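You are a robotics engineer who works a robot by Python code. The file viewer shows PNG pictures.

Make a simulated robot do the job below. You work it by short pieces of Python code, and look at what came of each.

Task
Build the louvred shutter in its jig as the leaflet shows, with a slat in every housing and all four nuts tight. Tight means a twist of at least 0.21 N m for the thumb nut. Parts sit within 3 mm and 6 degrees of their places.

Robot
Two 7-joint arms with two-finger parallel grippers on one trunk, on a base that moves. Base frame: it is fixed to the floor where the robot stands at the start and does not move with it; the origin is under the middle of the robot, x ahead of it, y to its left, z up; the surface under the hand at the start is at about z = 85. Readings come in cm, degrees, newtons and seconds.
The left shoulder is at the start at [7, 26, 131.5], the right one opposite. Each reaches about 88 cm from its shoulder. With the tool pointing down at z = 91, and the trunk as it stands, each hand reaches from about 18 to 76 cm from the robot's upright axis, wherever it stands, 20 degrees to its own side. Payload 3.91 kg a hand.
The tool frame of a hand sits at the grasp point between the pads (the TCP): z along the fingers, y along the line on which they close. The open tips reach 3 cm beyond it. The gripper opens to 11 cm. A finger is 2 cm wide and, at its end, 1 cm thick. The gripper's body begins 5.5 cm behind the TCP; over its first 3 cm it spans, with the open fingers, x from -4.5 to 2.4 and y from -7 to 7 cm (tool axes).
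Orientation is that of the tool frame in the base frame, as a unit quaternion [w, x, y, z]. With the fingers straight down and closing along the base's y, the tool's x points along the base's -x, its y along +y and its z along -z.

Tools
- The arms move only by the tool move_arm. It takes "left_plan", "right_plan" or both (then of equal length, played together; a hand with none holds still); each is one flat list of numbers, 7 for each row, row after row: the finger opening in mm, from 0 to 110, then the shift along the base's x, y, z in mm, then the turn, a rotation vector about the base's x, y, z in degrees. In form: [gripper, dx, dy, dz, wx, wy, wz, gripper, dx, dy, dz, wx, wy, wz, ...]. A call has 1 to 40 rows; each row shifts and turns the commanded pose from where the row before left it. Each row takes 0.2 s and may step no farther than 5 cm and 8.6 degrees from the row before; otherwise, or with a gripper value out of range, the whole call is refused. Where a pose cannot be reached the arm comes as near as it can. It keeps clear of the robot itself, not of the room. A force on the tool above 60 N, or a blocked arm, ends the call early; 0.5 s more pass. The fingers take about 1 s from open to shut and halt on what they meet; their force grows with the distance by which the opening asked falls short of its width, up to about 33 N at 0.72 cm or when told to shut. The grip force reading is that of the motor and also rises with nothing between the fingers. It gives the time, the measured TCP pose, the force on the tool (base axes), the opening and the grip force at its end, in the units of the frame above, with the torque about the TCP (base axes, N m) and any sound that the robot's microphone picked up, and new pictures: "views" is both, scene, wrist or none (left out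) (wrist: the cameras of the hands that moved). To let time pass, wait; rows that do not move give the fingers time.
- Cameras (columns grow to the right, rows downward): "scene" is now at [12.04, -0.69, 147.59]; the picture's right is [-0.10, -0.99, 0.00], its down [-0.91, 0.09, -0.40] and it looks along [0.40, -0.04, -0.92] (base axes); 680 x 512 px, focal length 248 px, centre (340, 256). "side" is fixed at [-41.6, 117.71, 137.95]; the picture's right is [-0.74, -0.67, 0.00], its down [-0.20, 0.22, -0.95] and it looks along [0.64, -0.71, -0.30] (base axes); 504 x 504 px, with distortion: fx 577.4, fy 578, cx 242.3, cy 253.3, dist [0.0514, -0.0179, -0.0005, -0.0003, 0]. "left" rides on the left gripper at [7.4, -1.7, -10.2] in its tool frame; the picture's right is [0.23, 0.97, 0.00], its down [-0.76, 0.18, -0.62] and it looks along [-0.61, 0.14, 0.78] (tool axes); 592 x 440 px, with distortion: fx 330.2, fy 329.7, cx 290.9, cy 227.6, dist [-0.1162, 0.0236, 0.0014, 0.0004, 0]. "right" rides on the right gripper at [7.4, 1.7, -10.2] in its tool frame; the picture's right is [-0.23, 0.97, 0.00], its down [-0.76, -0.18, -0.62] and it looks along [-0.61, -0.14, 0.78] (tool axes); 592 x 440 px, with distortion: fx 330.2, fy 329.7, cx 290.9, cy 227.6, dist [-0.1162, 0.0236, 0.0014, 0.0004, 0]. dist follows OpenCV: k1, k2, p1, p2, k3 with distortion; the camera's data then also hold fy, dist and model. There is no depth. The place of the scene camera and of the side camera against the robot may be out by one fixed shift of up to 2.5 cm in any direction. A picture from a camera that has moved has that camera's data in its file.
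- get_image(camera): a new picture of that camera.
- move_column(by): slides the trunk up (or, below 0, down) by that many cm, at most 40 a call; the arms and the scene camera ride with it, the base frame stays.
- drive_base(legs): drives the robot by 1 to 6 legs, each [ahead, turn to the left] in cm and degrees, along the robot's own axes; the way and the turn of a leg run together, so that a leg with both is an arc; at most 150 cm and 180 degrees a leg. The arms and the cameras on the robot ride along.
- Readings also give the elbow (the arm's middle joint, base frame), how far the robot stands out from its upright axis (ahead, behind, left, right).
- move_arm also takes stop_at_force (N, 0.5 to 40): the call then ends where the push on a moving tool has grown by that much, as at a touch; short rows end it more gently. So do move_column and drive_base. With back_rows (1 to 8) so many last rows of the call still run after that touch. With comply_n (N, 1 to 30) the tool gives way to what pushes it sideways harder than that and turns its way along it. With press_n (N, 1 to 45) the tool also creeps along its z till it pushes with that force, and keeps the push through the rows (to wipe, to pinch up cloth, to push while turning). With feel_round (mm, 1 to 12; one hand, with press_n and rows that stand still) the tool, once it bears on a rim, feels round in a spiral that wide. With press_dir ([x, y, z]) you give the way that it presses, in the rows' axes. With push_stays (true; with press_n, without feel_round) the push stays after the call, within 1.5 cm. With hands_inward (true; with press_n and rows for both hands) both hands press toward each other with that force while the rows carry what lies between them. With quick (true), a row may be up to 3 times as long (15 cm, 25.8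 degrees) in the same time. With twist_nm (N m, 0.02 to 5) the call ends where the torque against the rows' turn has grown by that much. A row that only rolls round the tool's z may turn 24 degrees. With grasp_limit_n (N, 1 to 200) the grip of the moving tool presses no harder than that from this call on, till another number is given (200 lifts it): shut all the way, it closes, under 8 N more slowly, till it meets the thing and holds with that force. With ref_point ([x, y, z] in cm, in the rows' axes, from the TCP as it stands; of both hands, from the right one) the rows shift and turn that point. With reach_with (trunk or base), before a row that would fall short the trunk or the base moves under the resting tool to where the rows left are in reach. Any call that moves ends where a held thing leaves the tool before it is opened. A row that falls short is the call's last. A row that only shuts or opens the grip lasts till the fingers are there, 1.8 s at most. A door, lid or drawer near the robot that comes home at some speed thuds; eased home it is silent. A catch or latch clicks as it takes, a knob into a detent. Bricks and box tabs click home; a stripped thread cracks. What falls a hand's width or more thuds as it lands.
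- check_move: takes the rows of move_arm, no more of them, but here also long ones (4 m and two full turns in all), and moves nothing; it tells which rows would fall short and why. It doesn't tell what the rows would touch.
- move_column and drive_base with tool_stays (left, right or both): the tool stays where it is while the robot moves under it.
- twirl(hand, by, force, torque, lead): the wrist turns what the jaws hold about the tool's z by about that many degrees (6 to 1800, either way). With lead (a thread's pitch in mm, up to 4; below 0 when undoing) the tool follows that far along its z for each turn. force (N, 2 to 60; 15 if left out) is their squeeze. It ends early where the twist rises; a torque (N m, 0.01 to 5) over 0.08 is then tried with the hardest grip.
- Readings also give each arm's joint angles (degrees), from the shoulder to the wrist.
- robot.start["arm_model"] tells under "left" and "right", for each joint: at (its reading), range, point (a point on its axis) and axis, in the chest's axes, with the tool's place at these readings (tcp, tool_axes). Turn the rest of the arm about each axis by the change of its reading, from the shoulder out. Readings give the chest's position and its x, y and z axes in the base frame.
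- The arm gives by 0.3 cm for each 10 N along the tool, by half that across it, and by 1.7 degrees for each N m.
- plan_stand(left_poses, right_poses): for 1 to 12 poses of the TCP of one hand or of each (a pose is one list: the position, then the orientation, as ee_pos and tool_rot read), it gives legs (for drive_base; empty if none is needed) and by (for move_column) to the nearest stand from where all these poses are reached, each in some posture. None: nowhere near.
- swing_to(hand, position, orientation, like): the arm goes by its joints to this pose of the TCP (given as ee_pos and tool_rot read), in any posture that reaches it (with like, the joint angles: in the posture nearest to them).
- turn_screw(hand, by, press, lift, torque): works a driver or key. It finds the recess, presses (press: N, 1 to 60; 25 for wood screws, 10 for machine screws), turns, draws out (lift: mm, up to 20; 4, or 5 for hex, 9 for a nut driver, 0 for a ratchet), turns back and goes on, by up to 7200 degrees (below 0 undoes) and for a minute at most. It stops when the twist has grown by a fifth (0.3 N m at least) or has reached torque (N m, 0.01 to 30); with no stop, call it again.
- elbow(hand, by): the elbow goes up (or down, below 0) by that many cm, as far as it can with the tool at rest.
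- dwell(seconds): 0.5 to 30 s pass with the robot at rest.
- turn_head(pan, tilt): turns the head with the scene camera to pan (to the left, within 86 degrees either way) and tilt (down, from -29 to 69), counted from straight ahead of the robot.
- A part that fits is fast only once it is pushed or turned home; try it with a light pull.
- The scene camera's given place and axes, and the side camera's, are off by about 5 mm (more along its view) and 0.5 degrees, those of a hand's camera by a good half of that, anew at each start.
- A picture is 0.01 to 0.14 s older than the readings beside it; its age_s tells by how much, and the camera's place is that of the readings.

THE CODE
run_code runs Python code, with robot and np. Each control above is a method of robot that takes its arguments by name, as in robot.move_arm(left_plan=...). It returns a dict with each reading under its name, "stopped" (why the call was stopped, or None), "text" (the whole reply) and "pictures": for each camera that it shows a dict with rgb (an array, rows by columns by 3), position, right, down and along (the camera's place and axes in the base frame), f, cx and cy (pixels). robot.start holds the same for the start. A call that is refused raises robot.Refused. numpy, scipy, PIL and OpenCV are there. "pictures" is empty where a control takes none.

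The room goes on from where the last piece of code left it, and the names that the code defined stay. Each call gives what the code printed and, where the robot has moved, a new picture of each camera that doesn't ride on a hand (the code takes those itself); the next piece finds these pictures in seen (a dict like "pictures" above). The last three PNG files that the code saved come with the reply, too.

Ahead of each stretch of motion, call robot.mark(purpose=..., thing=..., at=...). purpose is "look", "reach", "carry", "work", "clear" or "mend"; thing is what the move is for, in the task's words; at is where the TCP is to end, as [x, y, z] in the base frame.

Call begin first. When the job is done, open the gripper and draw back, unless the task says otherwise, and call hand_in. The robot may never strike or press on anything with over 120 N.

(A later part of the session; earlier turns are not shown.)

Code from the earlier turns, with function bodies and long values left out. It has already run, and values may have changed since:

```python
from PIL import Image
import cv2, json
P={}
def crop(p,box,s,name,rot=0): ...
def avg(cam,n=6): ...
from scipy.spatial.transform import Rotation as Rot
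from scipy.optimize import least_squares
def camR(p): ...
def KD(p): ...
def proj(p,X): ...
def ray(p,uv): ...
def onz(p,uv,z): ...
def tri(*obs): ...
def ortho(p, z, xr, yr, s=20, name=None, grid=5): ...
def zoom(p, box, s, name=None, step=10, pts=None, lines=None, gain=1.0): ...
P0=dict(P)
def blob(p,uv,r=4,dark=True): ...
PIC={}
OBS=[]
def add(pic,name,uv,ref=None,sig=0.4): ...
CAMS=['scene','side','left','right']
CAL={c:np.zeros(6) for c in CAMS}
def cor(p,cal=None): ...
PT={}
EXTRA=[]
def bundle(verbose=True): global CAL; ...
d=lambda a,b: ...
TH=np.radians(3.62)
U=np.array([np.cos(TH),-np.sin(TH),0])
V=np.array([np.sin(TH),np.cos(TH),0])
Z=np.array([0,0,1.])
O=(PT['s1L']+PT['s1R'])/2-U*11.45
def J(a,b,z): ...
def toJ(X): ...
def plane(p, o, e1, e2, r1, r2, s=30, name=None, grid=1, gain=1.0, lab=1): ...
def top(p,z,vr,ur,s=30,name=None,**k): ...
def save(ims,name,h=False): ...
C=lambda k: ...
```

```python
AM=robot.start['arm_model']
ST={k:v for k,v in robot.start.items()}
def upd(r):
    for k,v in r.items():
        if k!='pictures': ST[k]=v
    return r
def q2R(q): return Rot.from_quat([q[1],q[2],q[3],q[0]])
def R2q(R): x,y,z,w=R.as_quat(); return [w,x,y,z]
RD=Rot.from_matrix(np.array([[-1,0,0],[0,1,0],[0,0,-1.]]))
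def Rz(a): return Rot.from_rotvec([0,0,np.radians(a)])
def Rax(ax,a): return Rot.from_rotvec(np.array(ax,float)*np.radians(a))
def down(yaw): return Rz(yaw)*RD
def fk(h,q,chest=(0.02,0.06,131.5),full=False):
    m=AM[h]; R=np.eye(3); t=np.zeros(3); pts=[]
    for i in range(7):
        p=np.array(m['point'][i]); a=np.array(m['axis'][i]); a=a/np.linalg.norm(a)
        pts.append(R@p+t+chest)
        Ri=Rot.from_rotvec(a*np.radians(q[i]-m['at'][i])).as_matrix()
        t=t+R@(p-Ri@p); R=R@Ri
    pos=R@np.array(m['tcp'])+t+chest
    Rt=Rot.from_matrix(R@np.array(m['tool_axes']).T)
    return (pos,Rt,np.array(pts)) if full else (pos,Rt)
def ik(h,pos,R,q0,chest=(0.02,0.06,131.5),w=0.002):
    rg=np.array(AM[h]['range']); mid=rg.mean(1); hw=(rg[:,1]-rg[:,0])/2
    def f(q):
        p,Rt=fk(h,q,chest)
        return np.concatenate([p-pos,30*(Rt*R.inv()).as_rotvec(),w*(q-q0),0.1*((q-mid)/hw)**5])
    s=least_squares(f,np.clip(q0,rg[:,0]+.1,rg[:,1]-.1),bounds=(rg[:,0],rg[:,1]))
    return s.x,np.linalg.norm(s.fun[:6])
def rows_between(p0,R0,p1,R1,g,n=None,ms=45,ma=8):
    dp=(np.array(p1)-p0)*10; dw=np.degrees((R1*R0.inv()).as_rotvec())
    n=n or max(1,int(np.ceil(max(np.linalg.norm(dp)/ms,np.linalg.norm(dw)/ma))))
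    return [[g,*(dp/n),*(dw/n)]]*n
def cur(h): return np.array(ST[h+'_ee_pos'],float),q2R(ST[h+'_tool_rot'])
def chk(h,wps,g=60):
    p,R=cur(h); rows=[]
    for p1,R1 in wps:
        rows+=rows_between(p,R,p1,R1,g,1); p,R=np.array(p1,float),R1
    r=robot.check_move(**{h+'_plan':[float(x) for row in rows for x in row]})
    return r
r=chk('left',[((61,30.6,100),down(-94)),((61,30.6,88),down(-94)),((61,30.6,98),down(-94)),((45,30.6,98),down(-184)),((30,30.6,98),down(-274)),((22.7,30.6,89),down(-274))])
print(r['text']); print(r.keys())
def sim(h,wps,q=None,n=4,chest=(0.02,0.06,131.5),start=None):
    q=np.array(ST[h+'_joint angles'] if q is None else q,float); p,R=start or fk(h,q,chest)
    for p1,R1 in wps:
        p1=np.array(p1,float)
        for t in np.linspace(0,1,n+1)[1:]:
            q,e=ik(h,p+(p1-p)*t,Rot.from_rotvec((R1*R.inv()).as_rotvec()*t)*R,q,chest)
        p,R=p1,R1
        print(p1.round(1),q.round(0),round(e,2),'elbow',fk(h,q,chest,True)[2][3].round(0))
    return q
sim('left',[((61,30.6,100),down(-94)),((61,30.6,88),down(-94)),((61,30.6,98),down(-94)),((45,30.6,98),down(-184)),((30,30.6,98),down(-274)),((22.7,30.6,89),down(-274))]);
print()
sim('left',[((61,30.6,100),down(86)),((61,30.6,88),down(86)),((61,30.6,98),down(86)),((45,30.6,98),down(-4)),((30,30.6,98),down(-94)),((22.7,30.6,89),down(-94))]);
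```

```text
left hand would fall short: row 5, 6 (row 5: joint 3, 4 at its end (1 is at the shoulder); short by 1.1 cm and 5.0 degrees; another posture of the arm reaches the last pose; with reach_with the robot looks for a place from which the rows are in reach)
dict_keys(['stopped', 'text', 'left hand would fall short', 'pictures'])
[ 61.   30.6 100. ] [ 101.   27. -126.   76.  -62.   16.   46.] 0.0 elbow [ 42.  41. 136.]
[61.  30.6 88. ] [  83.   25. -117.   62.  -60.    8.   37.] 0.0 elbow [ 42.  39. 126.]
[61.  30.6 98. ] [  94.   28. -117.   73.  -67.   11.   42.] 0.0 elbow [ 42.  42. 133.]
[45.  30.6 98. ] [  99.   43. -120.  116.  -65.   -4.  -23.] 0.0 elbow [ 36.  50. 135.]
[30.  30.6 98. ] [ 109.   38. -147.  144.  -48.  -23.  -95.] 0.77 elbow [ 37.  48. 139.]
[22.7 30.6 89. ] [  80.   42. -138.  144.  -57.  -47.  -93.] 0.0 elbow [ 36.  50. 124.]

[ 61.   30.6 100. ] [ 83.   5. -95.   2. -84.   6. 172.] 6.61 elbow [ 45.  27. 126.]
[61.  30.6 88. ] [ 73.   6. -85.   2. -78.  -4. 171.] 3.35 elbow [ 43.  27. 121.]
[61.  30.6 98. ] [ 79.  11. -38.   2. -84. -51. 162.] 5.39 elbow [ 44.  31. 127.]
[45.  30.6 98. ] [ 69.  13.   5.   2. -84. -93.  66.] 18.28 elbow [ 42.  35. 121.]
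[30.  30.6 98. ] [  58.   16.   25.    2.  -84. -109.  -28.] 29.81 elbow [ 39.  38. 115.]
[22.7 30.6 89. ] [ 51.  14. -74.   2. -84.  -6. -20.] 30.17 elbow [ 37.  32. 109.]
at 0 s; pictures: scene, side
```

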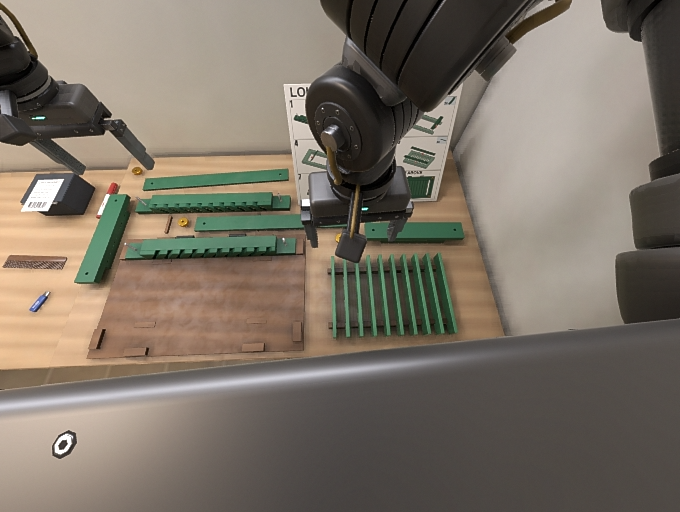

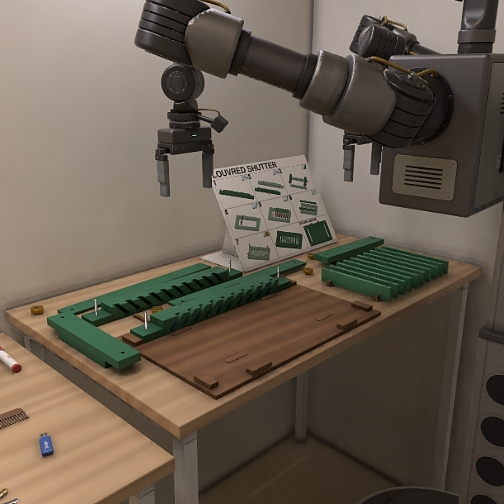

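```python
YJ=-np.degrees(TH)
def tilt(yaw,a=45): return Rax(U,a)*down(yaw)
print(tilt(YJ).as_matrix().round(2))
for dz in (0,-6,6):
    ch=(0.02,0.06,131.5+dz)
    for yaw in (YJ,YJ+180):
        print('right trunk',dz,'yaw',yaw)
        q0=np.array(ST['right_joint angles'])+np.array([0,0,0,0,0,0,180 if yaw>90 else 0])
        sim('right',[(J(-3,-33,98),down(yaw)),(J(-3,-33,90),down(yaw)),(J(-3,-61.5,90),down(yaw)),(J(0,-17,91),tilt(yaw)),(J(0,0,91),tilt(yaw)),(J(0,11.5,90),tilt(yaw))],q=q0,chest=ch,n=3)
for dz in (0,5,8,11):
    print('left trunk',dz); ch=(0.02,0.06,131.5+dz)
    sim('left',[((61,30.6,97),down(-94)),((61,30.6,88.3),down(-94)),((45,30.6,97),down(-184)),((28,30.6,96),down(-274)),((22.7,30.6,89),down(-274)),((22.7,30.6,96),down(-274)),((52,59,95),down(-184)),((52,59,88),down(-184)),((35,50,95),down(-184))],chest=ch,n=3);
```

```text
[[-1.    0.04  0.04]
 [ 0.06  0.71  0.71]
 [ 0.    0.71 -0.71]]
right trunk 0 yaw -3.6199999999999997
[29.  -2.9 98. ] [  97.   -8. -115.  130.  -65.  -11. -132.] 0.0 elbow [ 44. -18. 135.]
[29.  -2.9 90. ] [  85.   -8. -122.  121.  -66.  -20. -141.] 0.0 elbow [ 44. -18. 126.]
[ 27.2 -31.4  90. ] [  67.   49. -105.  143.  -84.  -35. -172.] 1.25 elbow [ 31. -53. 120.]
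[33.  12.9 91. ] [  90.  -13. -147.  110.   12.  -31. -172.] 0.28 elbow [ 44. -16. 129.]
[34.1 29.8 91. ] [  76.  -23. -124.   81.  -15.  -19. -172.] 0.37 elbow [ 39.  -9. 122.]
[34.8 41.3 90. ] [  72.  -23. -117.   75.  -16.  -16. -172.] 10.2 elbow [ 39.  -9. 120.]
right trunk 0 yaw 176.38
[29.  -2.9 98. ] [  97.   -8. -115.  130.  -65.  -11.   48.] 0.0 elbow [ 44. -18. 135.]
[29.  -2.9 90. ] [  84.   -8. -121.  121.  -66.  -20.   39.] 0.0 elbow [ 44. -18. 126.]
[ 27.2 -31.4  90. ] [  80.   49. -125.  140.  -64.  -36.   -2.] 0.0 elbow [ 33. -53. 125.]
[33.  12.9 91. ] [  59.   10. -101.  109.  -31.  -33.  -17.] 0.0 elbow [ 39. -29. 111.]
[34.1 29.8 91. ] [ 54. -16. -94.  78. -36. -29. -22.] 0.0 elbow [ 36. -13. 110.]
[34.8 41.3 90. ] [ 44. -23. -85.  63. -30. -29. -42.] 5.99 elbow [ 30.  -8. 107.]
right trunk -6 yaw -3.6199999999999997
[29.  -2.9 98. ] [ 107.   -7. -109.  135.  -63.   -2. -128.] 0.0 elbow [ 43. -18. 135.]
[29.  -2.9 90. ] [  94.   -9. -118.  128.  -65.  -13. -134.] 0.0 elbow [ 44. -18. 127.]
[ 27.2 -31.4  90. ] [  96.   41. -136.  144.  -60.  -27. -172.] 2.42 elbow [ 37. -49. 127.]
[33.  12.9 91. ] [  91.   -3. -130.  117.   -6.  -32. -172.] 0.0 elbow [ 45. -21. 124.]
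[34.1 29.8 91. ] [  83.  -22. -117.   87.  -22.  -20. -167.] 0.0 elbow [ 41.  -9. 120.]
[34.8 41.3 90. ] [  76.  -23. -110.   79.  -23.  -17. -172.] 8.65 elbow [ 39.  -9. 116.]
right trunk -6 yaw 176.38
[29.  -2.9 98. ] [ 107.   -7. -109.  135.  -63.   -2.   52.] 0.0 elbow [ 43. -18. 135.]
[29.  -2.9 90. ] [  94.   -9. -117.  128.  -65.  -13.   46.] 0.0 elbow [ 44. -18. 127.]
[ 27.2 -31.4  90. ] [ 103.   42. -147.  144.  -49.  -28.   -1.] 1.59 elbow [ 36. -50. 130.]
[33.  12.9 91. ] [  81.    3. -117.  117.  -20.  -32.    3.] 0.0 elbow [ 44. -25. 118.]
[34.1 29.8 91. ] [  69.  -17. -100.   85.  -36.  -26.   -3.] 0.0 elbow [ 40. -12. 112.]
[34.8 41.3 90. ] [ 51. -23. -85.  69. -35. -29. -30.] 5.91 elbow [ 33.  -8. 105.]
right trunk 6 yaw -3.6199999999999997
[29.  -2.9 98. ] [  88.   -8. -120.  124.  -66.  -18. -138.] 0.0 elbow [ 44. -18. 134.]
[29.  -2.9 90. ] [  75.   -6. -124.  112.  -65.  -25. -150.] 0.0 elbow [ 43. -20. 126.]
[ 27.2 -31.4  90. ] [  58.   45. -106.  135.  -84.  -44. -172.] 3.44 elbow [ 31. -50. 122.]
[33.  12.9 91. ] [  82.  -14. -147.  101.    8.  -29. -172.] 2.13 elbow [ 43. -15. 130.]
[34.1 29.8 91. ] [  72.  -23. -132.   76.   -7.  -17. -172.] 2.55 elbow [ 39.  -9. 125.]
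[34.8 41.3 90. ] [  68.  -23. -125.   71.  -10.  -14. -172.] 12.03 elbow [ 38.  -9. 123.]
right trunk 6 yaw 176.38
[29.  -2.9 98. ] [  88.   -8. -120.  123.  -66.  -18.   42.] 0.0 elbow [ 44. -18. 134.]
[29.  -2.9 90. ] [  74.   -5. -123.  112.  -66.  -26.   30.] 0.0 elbow [ 43. -20. 126.]
[ 27.2 -31.4  90. ] [  68.   50. -120.  129.  -59.  -40.  -15.] 0.0 elbow [ 31. -53. 126.]
[33.  12.9 91. ] [ 49.  10. -99. 100. -26. -31. -31.] 0.0 elbow [ 35. -30. 113.]
[34.1 29.8 91. ] [ 46. -16. -93.  68. -30. -26. -35.] 0.0 elbow [ 32. -13. 113.]
[34.8 41.3 90. ] [ 38. -23. -85.  56. -24. -25. -52.] 6.7 elbow [ 28.  -8. 111.]
left trunk 0
[61.  30.6 97. ] [  97.   26. -126.   74.  -59.   15.   46.] 0.0 elbow [ 42.  41. 134.]
[61.  30.6 88.3] [  83.   25. -118.   63.  -60.    8.   37.] 0.0 elbow [ 42.  40. 126.]
[45.  30.6 97. ] [  97.   43. -120.  116.  -65.   -6.  -24.] 0.0 elbow [ 36.  50. 134.]
[28.  30.6 96. ] [ 103.   39. -147.  144.  -48.  -28.  -96.] 1.2 elbow [ 37.  49. 136.]
[22.7 30.6 89. ] [  80.   42. -138.  144.  -57.  -47.  -93.] 0.0 elbow [ 36.  50. 124.]
[22.7 30.6 96. ] [  97.   42. -147.  144.  -47.  -32. -100.] 4.71 elbow [ 36.  50. 133.]
[52. 59. 95.] [  91.   57. -119.   65.  -65.   12.  -83.] 0.0 elbow [ 30.  56. 131.]
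[52. 59. 88.] [  79.   53. -112.   56.  -60.   11.  -87.] 0.0 elbow [ 31.  55. 125.]
[35. 50. 95.] [  87.   79. -109.  116.  -70.  -10.  -58.] 0.0 elbow [ 17.  63. 130.]
left trunk 5
[61.  30.6 97. ] [  91.   25. -126.   69.  -56.   13.   44.] 0.0 elbow [ 42.  40. 135.]
[61.  30.6 88.3] [  77.   22. -116.   54.  -57.    8.   33.] 0.0 elbow [ 42.  38. 127.]
[45.  30.6 97. ] [  89.   42. -118.  111.  -63.  -10.  -28.] 0.0 elbow [ 37.  50. 135.]
[28.  30.6 96. ] [  81.   48. -123.  141.  -67.  -34.  -96.] 0.0 elbow [ 34.  52. 131.]
[22.7 30.6 89. ] [  62.   50. -119.  135.  -62.  -48. -106.] 0.0 elbow [ 30.  53. 123.]
[22.7 30.6 96. ] [  88.   40. -147.  144.  -47.  -44.  -97.] 1.32 elbow [ 37.  49. 133.]
[52. 59. 95.] [  83.   54. -115.   59.  -61.   12.  -85.] 0.0 elbow [ 31.  55. 132.]
[52. 59. 88.] [  71.   49. -110.   46.  -56.   13.  -90.] 0.0 elbow [ 32.  53. 127.]
[35. 50. 95.] [  74.   76. -104.  111.  -63.  -14.  -62.] 0.0 elbow [ 18.  62. 132.]
left trunk 8
[61.  30.6 97. ] [  87.   24. -126.   66.  -54.   12.   42.] 0.0 elbow [ 43.  39. 136.]
[61.  30.6 88.3] [  73.   19. -116.   46.  -56.    9.   30.] 0.0 elbow [ 42.  36. 127.]
[45.  30.6 97. ] [  84.   42. -117.  107.  -61.  -13.  -31.] 0.0 elbow [ 37.  49. 135.]
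[28.  30.6 96. ] [  75.   48. -120.  136.  -65.  -36. -102.] 0.0 elbow [ 33.  53. 131.]
[22.7 30.6 89. ] [  55.   51. -114.  129.  -58.  -49. -115.] 0.0 elbow [ 28.  54. 124.]
[22.7 30.6 96. ] [  70.   47. -124.  143.  -68.  -46.  -94.] 0.0 elbow [ 32.  52. 129.]
[52. 59. 95.] [  75.   53. -107.   53.  -61.    9.  -90.] 0.0 elbow [ 31.  54. 132.]
[52. 59. 88.] [  65.   44. -106.   37.  -55.   15.  -95.] 0.0 elbow [ 33.  50. 127.]
[35. 50. 95.] [  66.   75. -100.  107.  -59.  -16.  -65.] 0.0 elbow [ 19.  62. 134.]
left trunk 11
[61.  30.6 97. ] [  84.   22. -127.   61.  -52.   12.   41.] 0.0 elbow [ 43.  38. 137.]
[61.  30.6 88.3] [  69.   16. -117.   37.  -53.   11.   26.] 0.0 elbow [ 41.  34. 128.]
[45.  30.6 97. ] [  80.   41. -117.  103.  -59.  -14.  -34.] 0.0 elbow [ 37.  49. 136.]
[28.  30.6 96. ] [  69.   49. -118.  130.  -62.  -38. -109.] 0.0 elbow [ 32.  53. 131.]
[22.7 30.6 89. ] [  49.   51. -111.  123.  -52.  -49. -124.] 0.0 elbow [ 26.  54. 125.]
[22.7 30.6 96. ] [  61.   50. -116.  137.  -67.  -47. -103.] 0.0 elbow [ 30.  53. 129.]
[52. 59. 95.] [  70.   50. -103.   46.  -60.    9.  -94.] 0.0 elbow [ 32.  53. 133.]
[52. 59. 88.] [  62.   38. -111.   24.  -51.   23.  -95.] 0.0 elbow [ 34.  47. 126.]
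[35. 50. 95.] [  62.   72. -101.  103.  -54.  -16.  -67.] 0.0 elbow [ 19.  61. 135.]
at 0 s; pictures: none, as the robot has not moved
```

```python
a=zoom(PIC['scene0'],(400,0,680,380),2.8,None,20,gain=1.2)
b=zoom(PIC['side0'],(270,0,504,504),2.2,None,20,gain=1.5)
save([a,b],'a.png',h=True)
save([zoom(PIC['side0'],(140,55,245,205),7,None,10,gain=2),zoom(PIC['scene0'],(0,30,165,180),6,None,10,gain=1.8)],'b.png',h=True)
zoom(PIC['scene0'],(280,70,470,270),6,'c.png',10,gain=1.5);
```

```text
at 0 s; pictures: a.png, b.png, c.png
```

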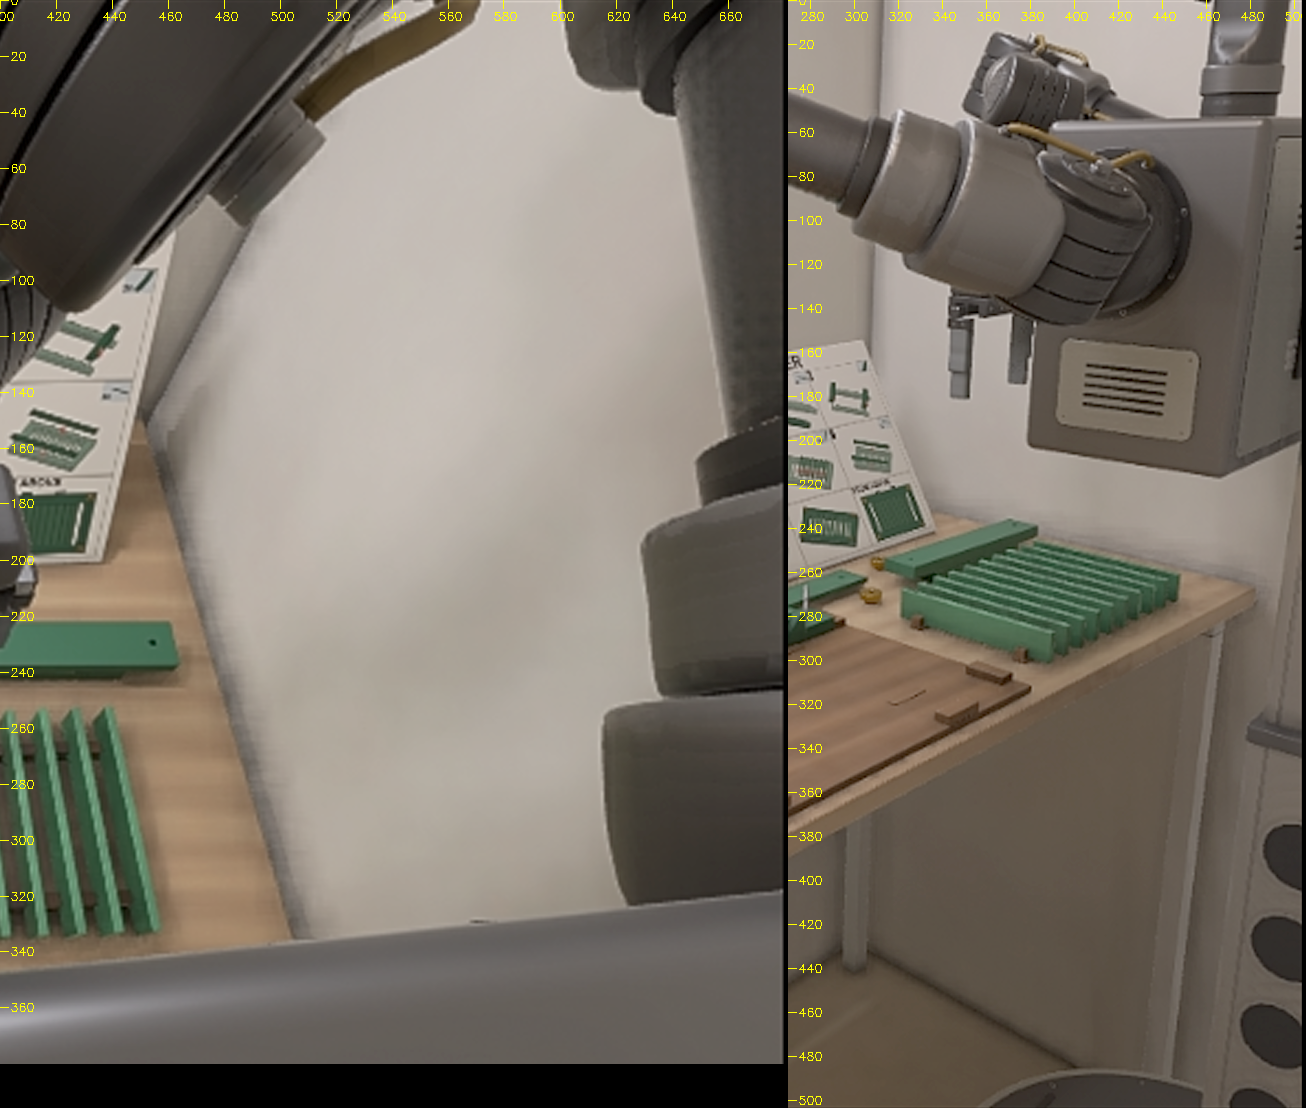

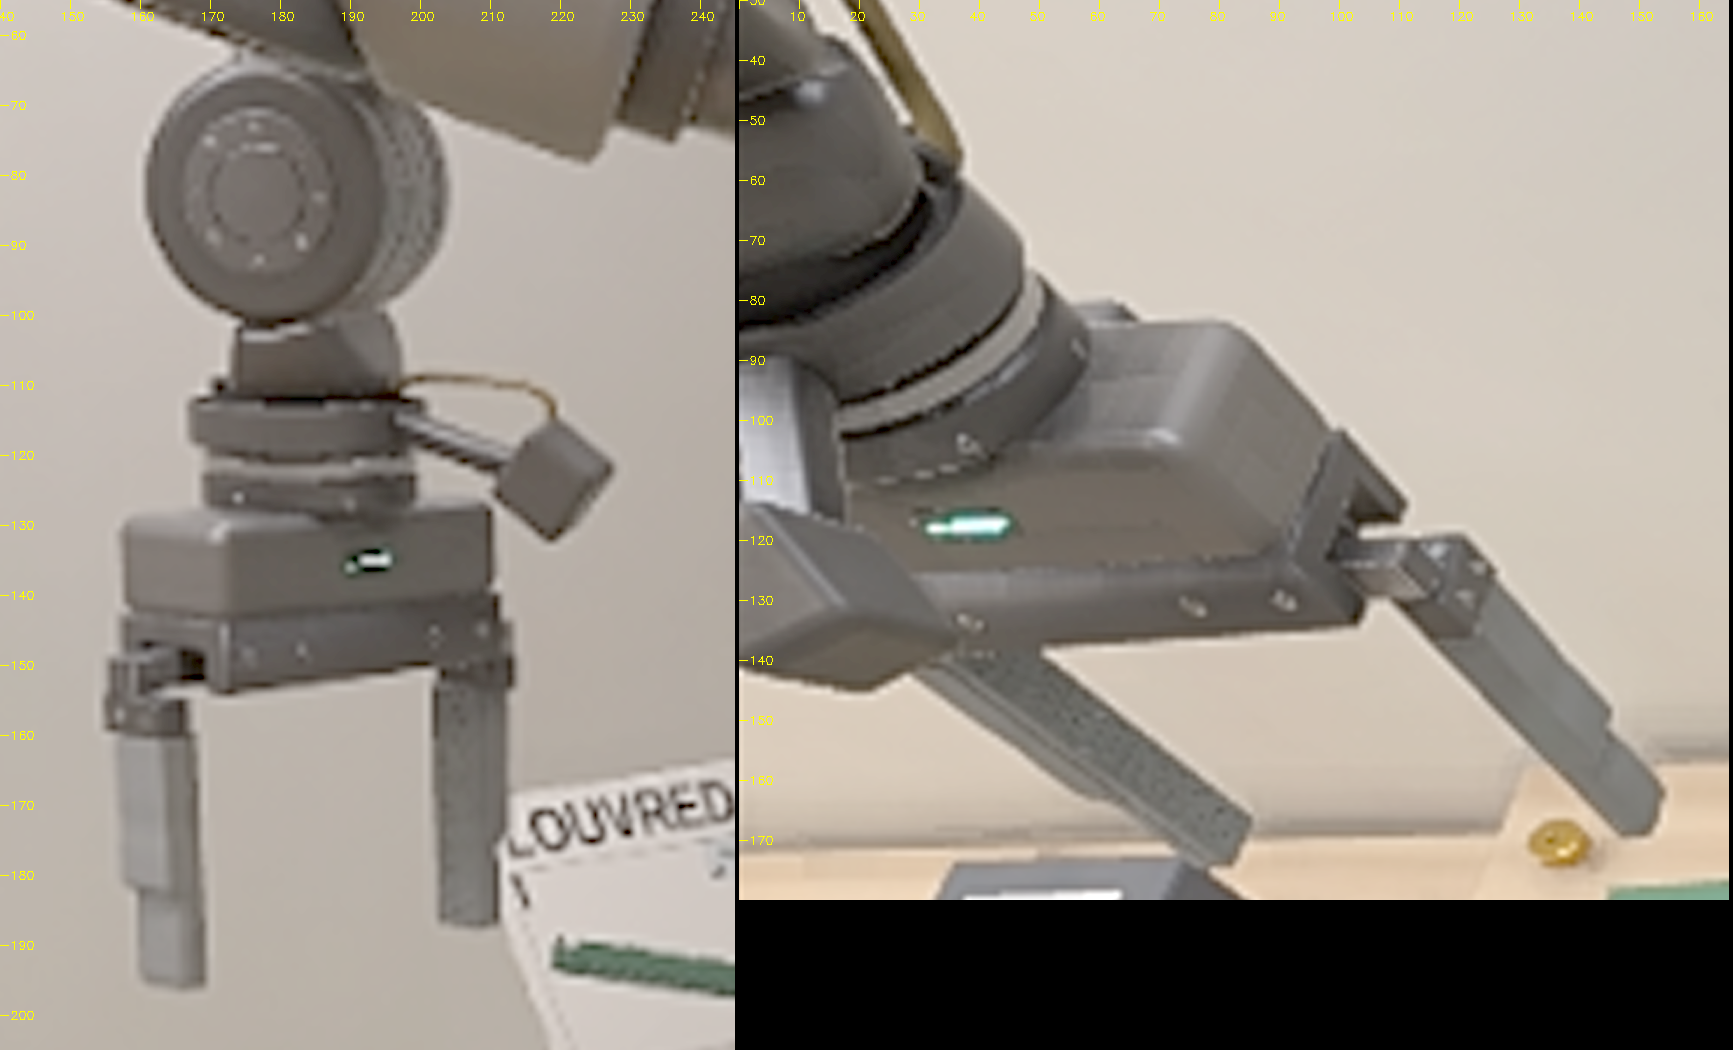

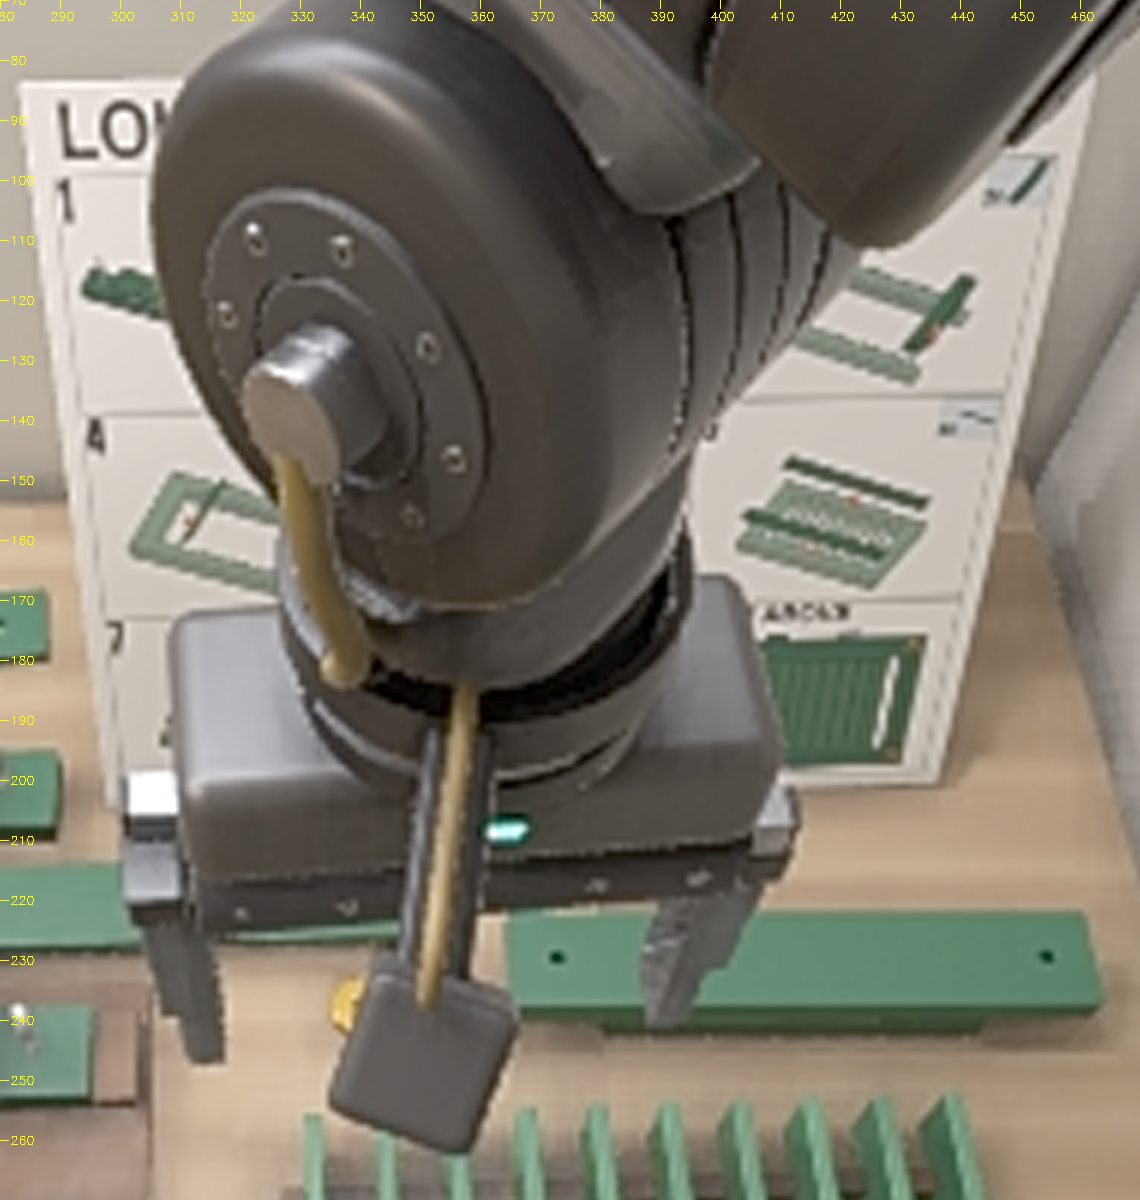

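```python
sc,sd=C('scene0'),C('side0')
# wall corner: vertical line
def vline(obs):
    def f(x):
        r=[]
        for p,uv in obs:
            d=ray(p,uv); n=np.array([-d[1],d[0]]); n/=np.linalg.norm(n); r.append(n@(x-p['position'][:2]))
        return r
    return least_squares(f,[80,-50]).x
w=vline([(sc,(452,149)),(sc,(487,83)),(sd,(311,20)),(sd,(307,140))]); print('corner',w,toJ([*w,0]))
print('floor corner',onz(sd,(305,431),0),toJ(onz(sd,(305,431),0)),toJ(onz(sd,(400,484),0)))
print('table R edge',toJ(onz(sc,(455,159),84.5)),toJ(onz(sc,(504,335),84.5)),'front',toJ(onz(sc,(200,361),84.5)))
print('leaflet TL',tri((sc,(283.5,83.5)),(sd,(211.5,170))),'BL',tri((sc,(297.7,204)),(sd,(244,272))),'BR',tri((sc,(436.5,200.5)),(sd,(336.5,241.5))))
# chest corners (left side plane y=+18?)
for y in (14,16,18):
    for uv in [(379,202),(467,217),(390,55)]:
        d=ray(sd,uv); print(y,(sd['position']+d*(y-sd['position'][1])/d[1]).round(1),end=' ')
    print()
d=ray(sd,(479,335)); print('column',[(sd['position']+d*(y-sd['position'][1])/d[1]).round(1) for y in(-10,-5,0,5)])
d=ray(sd,(360,503)); print('base',[(sd['position']+d*(z-sd['position'][2])/d[2]).round(1) for z in(20,30)])
d=ray(sd,(420,486)); print('base',[(sd['position']+d*(z-sd['position'][2])/d[2]).round(1) for z in(20,30)])
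pL,RL=cur('left'); M=RL.as_matrix()
save([plane(sc,pL+M[:,0]*1.0,M[:,1],M[:,2],(9,-9),(-13,5),40,gain=1.8),plane(sd,pL+M[:,0]*1.0,M[:,1],M[:,2],(9,-9),(-13,5),40,gain=1.8)],'a.png',h=True)
save([plane(sc,pL+M[:,0]*2.3,M[:,1],M[:,2],(9,-9),(-13,5),40,gain=1.8),plane(sd,pL+M[:,0]*2.3,M[:,1],M[:,2],(9,-9),(-13,5),40,gain=1.8)],'b.png',h=True)
save([plane(C('left0'),pL+M[:,0]*1.0,M[:,1],M[:,2],(9,-9),(-7,5),40,gain=1.8),plane(C('left0'),pL+M[:,0]*2.3,M[:,1],M[:,2],(9,-9),(-9,5),40,gain=1.8)],'c.png',h=True)
```

```text
corner [ 78.38860456 -49.47432497] [ 49.19106119 -76.34570692   0.        ]
floor corner [ 73.56056093 -47.50498092   0.        ] [ 44.24830851 -74.68512952   0.        ] [  1.53397916 -74.58529414   0.        ]
table R edge [ 43.46955333 -75.59293551  84.5       ] [-13.95740534 -74.86360334  84.5       ] front [-17.23467373  -1.17956518  84.5       ]
leaflet TL (array([ 72.54727448,   3.98900556, 111.80774068]), [array([0.8, 2. ]), array([-0.8, -1.2])]) BL (array([58.9977022 ,  5.36150108, 84.88670916]), [array([0.1, 0.2]), array([-0.2, -0.2])]) BR (array([ 56.66516302, -37.67084277,  84.50177073]), [array([-0.2, -0.3]), array([0.3, 0.2])])
14 [ 14.5  14.  112.6] 14 [ -3.3  14.  112.4] 14 [ 14.6  14.  140.4] 
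16 [ 13.5  16.  113.1] 16 [ -4.   16.  112.9] 16 [ 13.5  16.  140.4] 
18 [ 12.4  18.  113.5] 18 [ -4.7  18.  113.4] 18 [ 12.4  18.  140.4] 
column [array([ -0.3, -10. ,  79.3]), array([-1.9, -5. , 81.6]), array([-3.5, -0. , 83.9]), array([-5.1,  5. , 86.2])]
base [array([25.1, -6.3, 20. ]), array([19.5,  4.2, 30. ])]
base [array([ 15.7, -24.4,  20. ]), array([ 10.8, -12.4,  30. ])]
at 0 s; pictures: a.png, b.png, c.png
```

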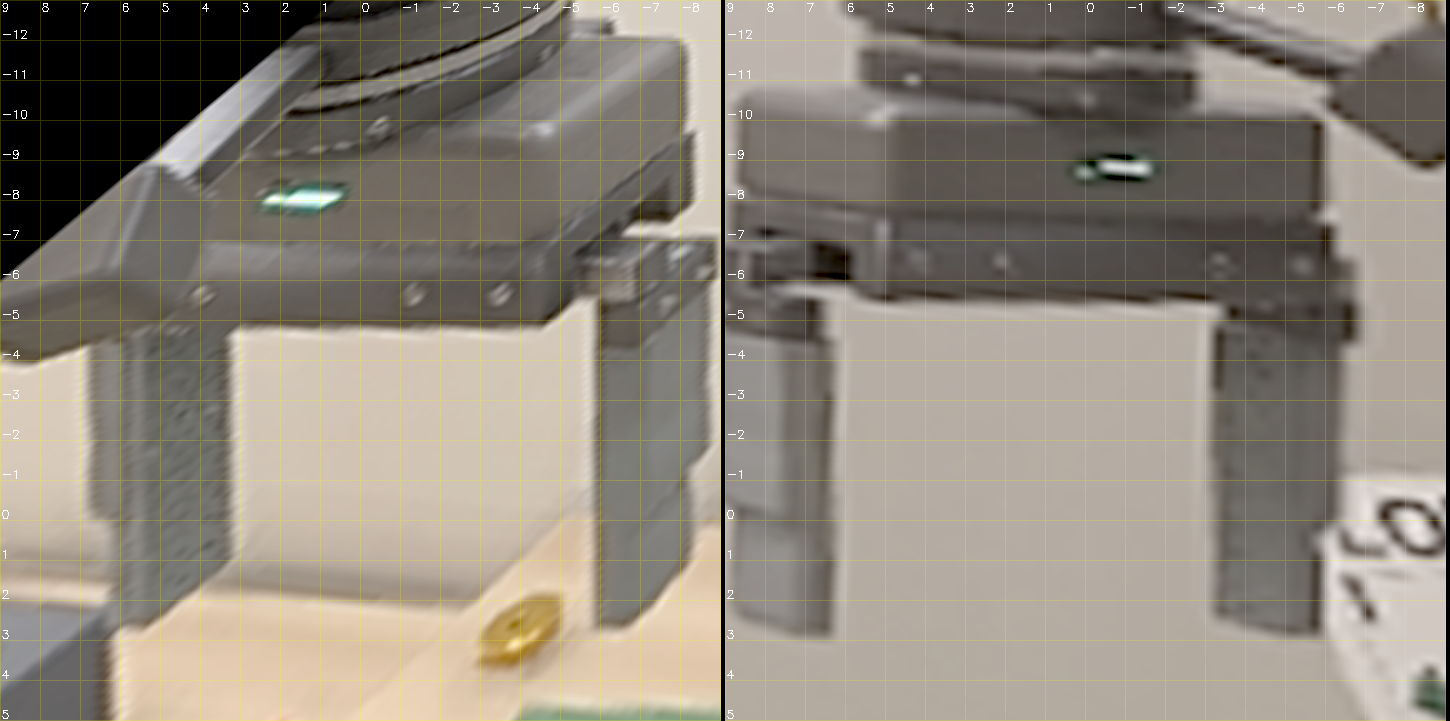

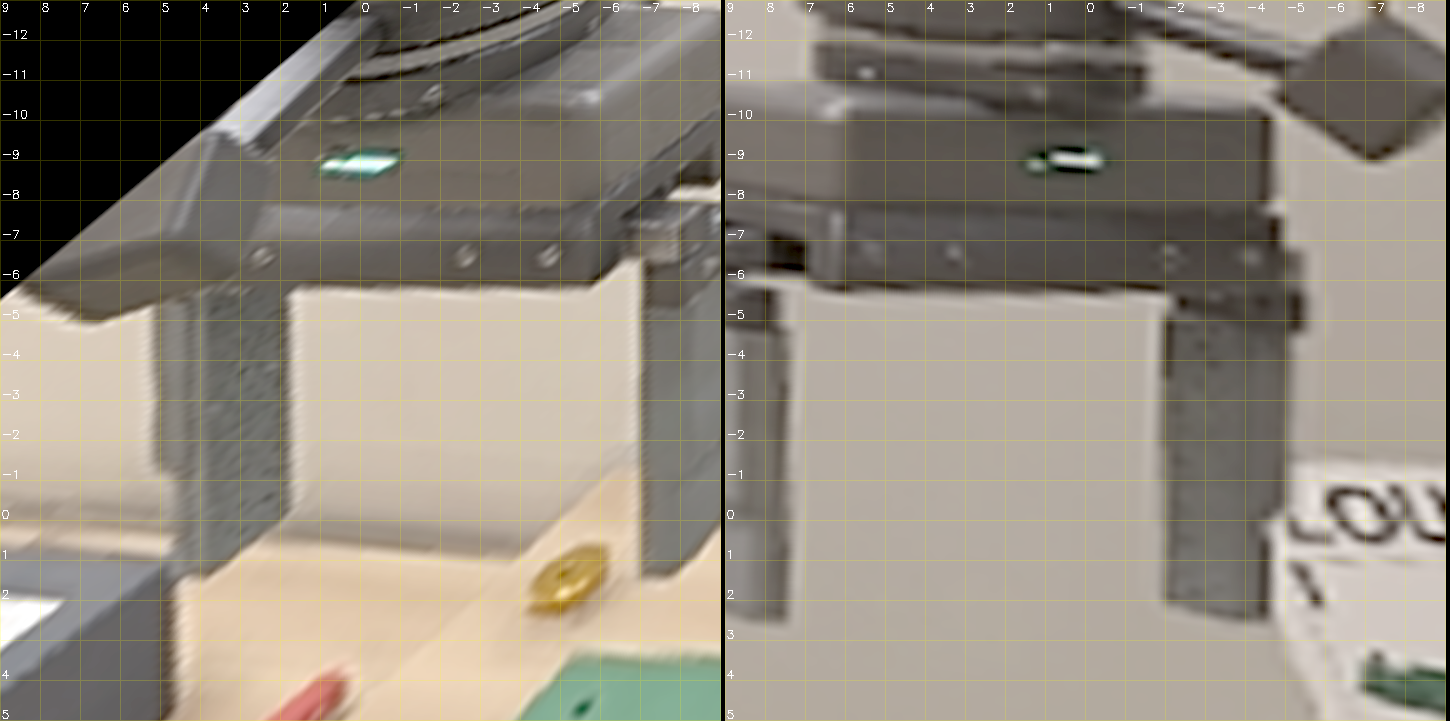

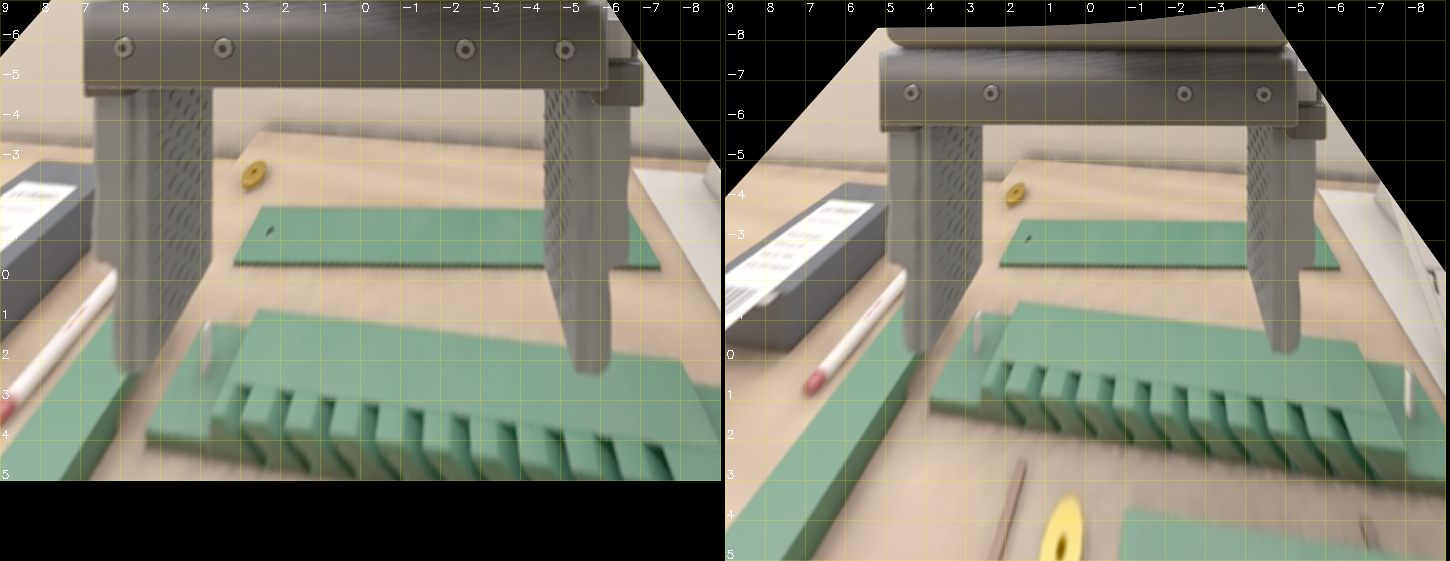

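```python
def rotm(a,t):
    K=np.array([[0,-a[2],a[1]],[a[2],0,-a[0]],[-a[1],a[0],0]]); return np.eye(3)+np.sin(t)*K+(1-np.cos(t))*K@K
MM={h:(np.array(AM[h]['point']),np.array([np.array(a)/np.linalg.norm(a) for a in AM[h]['axis']]),np.array(AM[h]['at']),np.array(AM[h]['tcp']),np.array(AM[h]['tool_axes']).T,np.array(AM[h]['range'])) for h in AM}
def fkj(h,q):
    Pp,A,at,tcp,Ta,rg=MM[h]; R=np.eye(3); t=np.zeros(3); pts=np.zeros((7,3)); ax=np.zeros((7,3))
    for i in range(7):
        pts[i]=R@Pp[i]+t; ax[i]=R@A[i]
        Ri=rotm(A[i],np.radians(q[i]-at[i])); t=t+R@(Pp[i]-Ri@Pp[i]); R=R@Ri
    p=R@tcp+t
    Jm=np.vstack([np.cross(ax,p-pts).T,30*ax.T])*np.pi/180
    return p,R@Ta,pts,Jm
def rv(R):
    c=np.clip((np.trace(R)-1)/2,-1,1); a=np.arccos(c); w=np.array([R[2,1]-R[1,2],R[0,2]-R[2,0],R[1,0]-R[0,1]])
    return w*0.5 if a<1e-4 else w*a/(2*max(np.sin(a),1e-6))
def ikf(h,p,Rm,q,it=30):
    rg=MM[h][5]; q=np.array(q,float)
    for i in range(it):
        pc,Rc,pts,Jm=fkj(h,q); e=np.r_[p-pc,30*rv(Rm@Rc.T)]
        if np.linalg.norm(e)<0.02: break
        fr=np.ones(7,bool)
        for k in range(3):
            Jf=Jm*fr; dq=Jf.T@np.linalg.solve(Jf@Jf.T+1e-4*np.eye(6),e)
            bad=fr&(((q<=rg[:,0]+1e-6)&(dq<0))|((q>=rg[:,1]-1e-6)&(dq>0)))
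            if not bad.any(): break
            fr&=~bad
        dq*=min(1,25/max(abs(dq).max(),1e-9)); q=np.clip(q+dq,rg[:,0],rg[:,1])
    return q,np.linalg.norm(e),pts
rng=np.random.default_rng(0)
def sols(h,p,R,stand=(0,0,0,0),n=60):
    x,y,hd,dz=stand; Rb=Rz(hd).as_matrix(); c=np.array([x,y,131.5+dz])
    pl=Rb.T@(np.array(p,float)-c); Rl=Rb.T@R.as_matrix(); rg=MM[h][5]; out=[]
    for i in range(n):
        q,e,pts=ikf(h,pl,Rl,rng.uniform(rg[:,0],rg[:,1]))
        if e<0.05: out.append((q,Rb@pts[3]+c))
    return out
import time; t0=time.time()
for stand in [(0,0,0,0),(0,0,0,10),(0,0,20,10),(-10,0,0,5),(-10,0,15,5)]:
    for nm,p,R in [('slat9',J(-3,-61.5,90),down(YJ+180)),('slat6',J(-3,-52,90),down(YJ+180)),('railR',J(14.6,-56,88.3),down(YJ+90))]:
        s=sols('right',p,R,stand,50)
        s.sort(key=lambda t:-toJ(t[1])[1])
        up=[t for t in s if t[0][2]<0 and t[1][2]>110]
        print(stand,nm,len(s),[(t[0].round(0).tolist(),t[1].round(0).tolist(),round(toJ(t[1])[1]+75.5,1)) for t in s[:1]+up[:1]])
print(time.time()-t0)
```

```text
(0, 0, 0, 0) slat9 18 [([79.0, -23.0, 123.0, 140.0, 73.0, -35.0, -21.0], [42.0, -14.0, 123.0], np.float64(32.6)), ([92.0, 41.0, -147.0, 139.0, -45.0, -37.0, -4.0], [37.0, -49.0, 130.0], np.float64(-3.4))]
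(0, 0, 0, 0) slat6 9 [([93.0, 14.0, -147.0, 139.0, -44.0, -37.0, 21.0], [44.0, -34.0, 131.0], np.float64(12.9)), ([93.0, 14.0, -147.0, 139.0, -44.0, -37.0, 21.0], [44.0, -34.0, 131.0], np.float64(12.9))]
(0, 0, 0, 0) railR 16 [([97.0, -23.0, 145.0, 108.0, 38.0, -8.0, 106.0], [43.0, -13.0, 133.0], np.float64(33.4)), ([97.0, 26.0, -145.0, 108.0, -39.0, -8.0, 79.0], [42.0, -41.0, 133.0], np.float64(5.2))]
(0, 0, 0, 10) slat9 32 [([70.0, -23.0, 133.0, 122.0, 53.0, -41.0, 1.0], [40.0, -13.0, 127.0], np.float64(32.8)), ([74.0, 42.0, -140.0, 123.0, -38.0, -39.0, -20.0], [34.0, -50.0, 131.0], np.float64(-4.2))]
(0, 0, 0, 10) slat6 12 [([-15.0, -21.0, 24.0, 122.0, -55.0, -106.0, -152.0], [1.0, -13.0, 106.0], np.float64(30.3)), ([78.0, 17.0, -147.0, 122.0, -38.0, -39.0, 6.0], [42.0, -36.0, 131.0], np.float64(10.6))]
(0, 0, 0, 10) railR 25 [([82.0, -21.0, 143.0, 93.0, 35.0, -10.0, 113.0], [42.0, -14.0, 134.0], np.float64(32.3)), ([81.0, 26.0, -139.0, 93.0, -37.0, -11.0, 70.0], [41.0, -41.0, 134.0], np.float64(5.8))]
(0, 0, 20, 10) slat9 31 [([55.0, 1.0, 133.0, 128.0, 83.0, -52.0, -26.0], [44.0, -15.0, 118.0], np.float64(31.9)), ([62.0, 65.0, -146.0, 129.0, -13.0, -50.0, -36.0], [40.0, -49.0, 131.0], np.float64(-2.6))]
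(0, 0, 20, 10) slat6 15 [([60.0, -23.0, 132.0, 131.0, 64.0, -56.0, 8.0], [39.0, 0.0, 122.0], np.float64(46.0)), ([67.0, 40.0, -146.0, 131.0, -32.0, -55.0, 3.0], [48.0, -34.0, 127.0], np.float64(12.3))]
(0, 0, 20, 10) railR 25 [([54.0, -17.0, 100.0, 103.0, 77.0, -38.0, 119.0], [40.0, -4.0, 119.0], np.float64(42.0)), ([80.0, 51.0, -146.0, 108.0, -28.0, -22.0, 71.0], [48.0, -40.0, 135.0], np.float64(6.6))]
(-10, 0, 0, 5) slat9 16 [([85.0, -23.0, 133.0, 117.0, 50.0, -23.0, 7.0], [32.0, -13.0, 131.0], np.float64(32.3)), ([91.0, 36.0, -147.0, 117.0, -37.0, -21.0, -16.0], [29.0, -47.0, 135.0], np.float64(-1.2))]
(-10, 0, 0, 5) slat6 14 [([92.0, 17.0, -147.0, 117.0, -36.0, -20.0, 1.0], [34.0, -36.0, 135.0], np.float64(10.0)), ([92.0, 17.0, -147.0, 117.0, -36.0, -20.0, 1.0], [34.0, -36.0, 135.0], np.float64(10.0))]
(-10, 0, 0, 5) railR 28 [([84.0, -21.0, 130.0, 77.0, 48.0, 3.0, 125.0], [33.0, -15.0, 131.0], np.float64(31.1)), ([90.0, 18.0, -147.0, 79.0, -33.0, 9.0, 70.0], [34.0, -36.0, 134.0], np.float64(9.9))]
(-10, 0, 15, 5) slat9 20 [([64.0, -13.0, 110.0, 124.0, 84.0, -35.0, -5.0], [34.0, -9.0, 119.0], np.float64(36.7)), ([88.0, 59.0, -147.0, 126.0, -37.0, -31.0, -20.0], [32.0, -49.0, 133.0], np.float64(-2.9))]
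(-10, 0, 15, 5) slat6 23 [([81.0, -23.0, 134.0, 126.0, 53.0, -33.0, 13.0], [34.0, -2.0, 129.0], np.float64(43.7)), ([87.0, 38.0, -147.0, 127.0, -38.0, -32.0, 3.0], [39.0, -37.0, 133.0], np.float64(9.6))]
(-10, 0, 15, 5) railR 24 [([66.0, -16.0, 96.0, 88.0, 76.0, -23.0, 129.0], [34.0, -7.0, 121.0], np.float64(38.5)), ([91.0, 41.0, -147.0, 94.0, -34.0, -3.0, 70.0], [38.0, -38.0, 134.0], np.float64(7.9))]
13.410349369049072
at 0 s; pictures: none, as the robot has not moved
```

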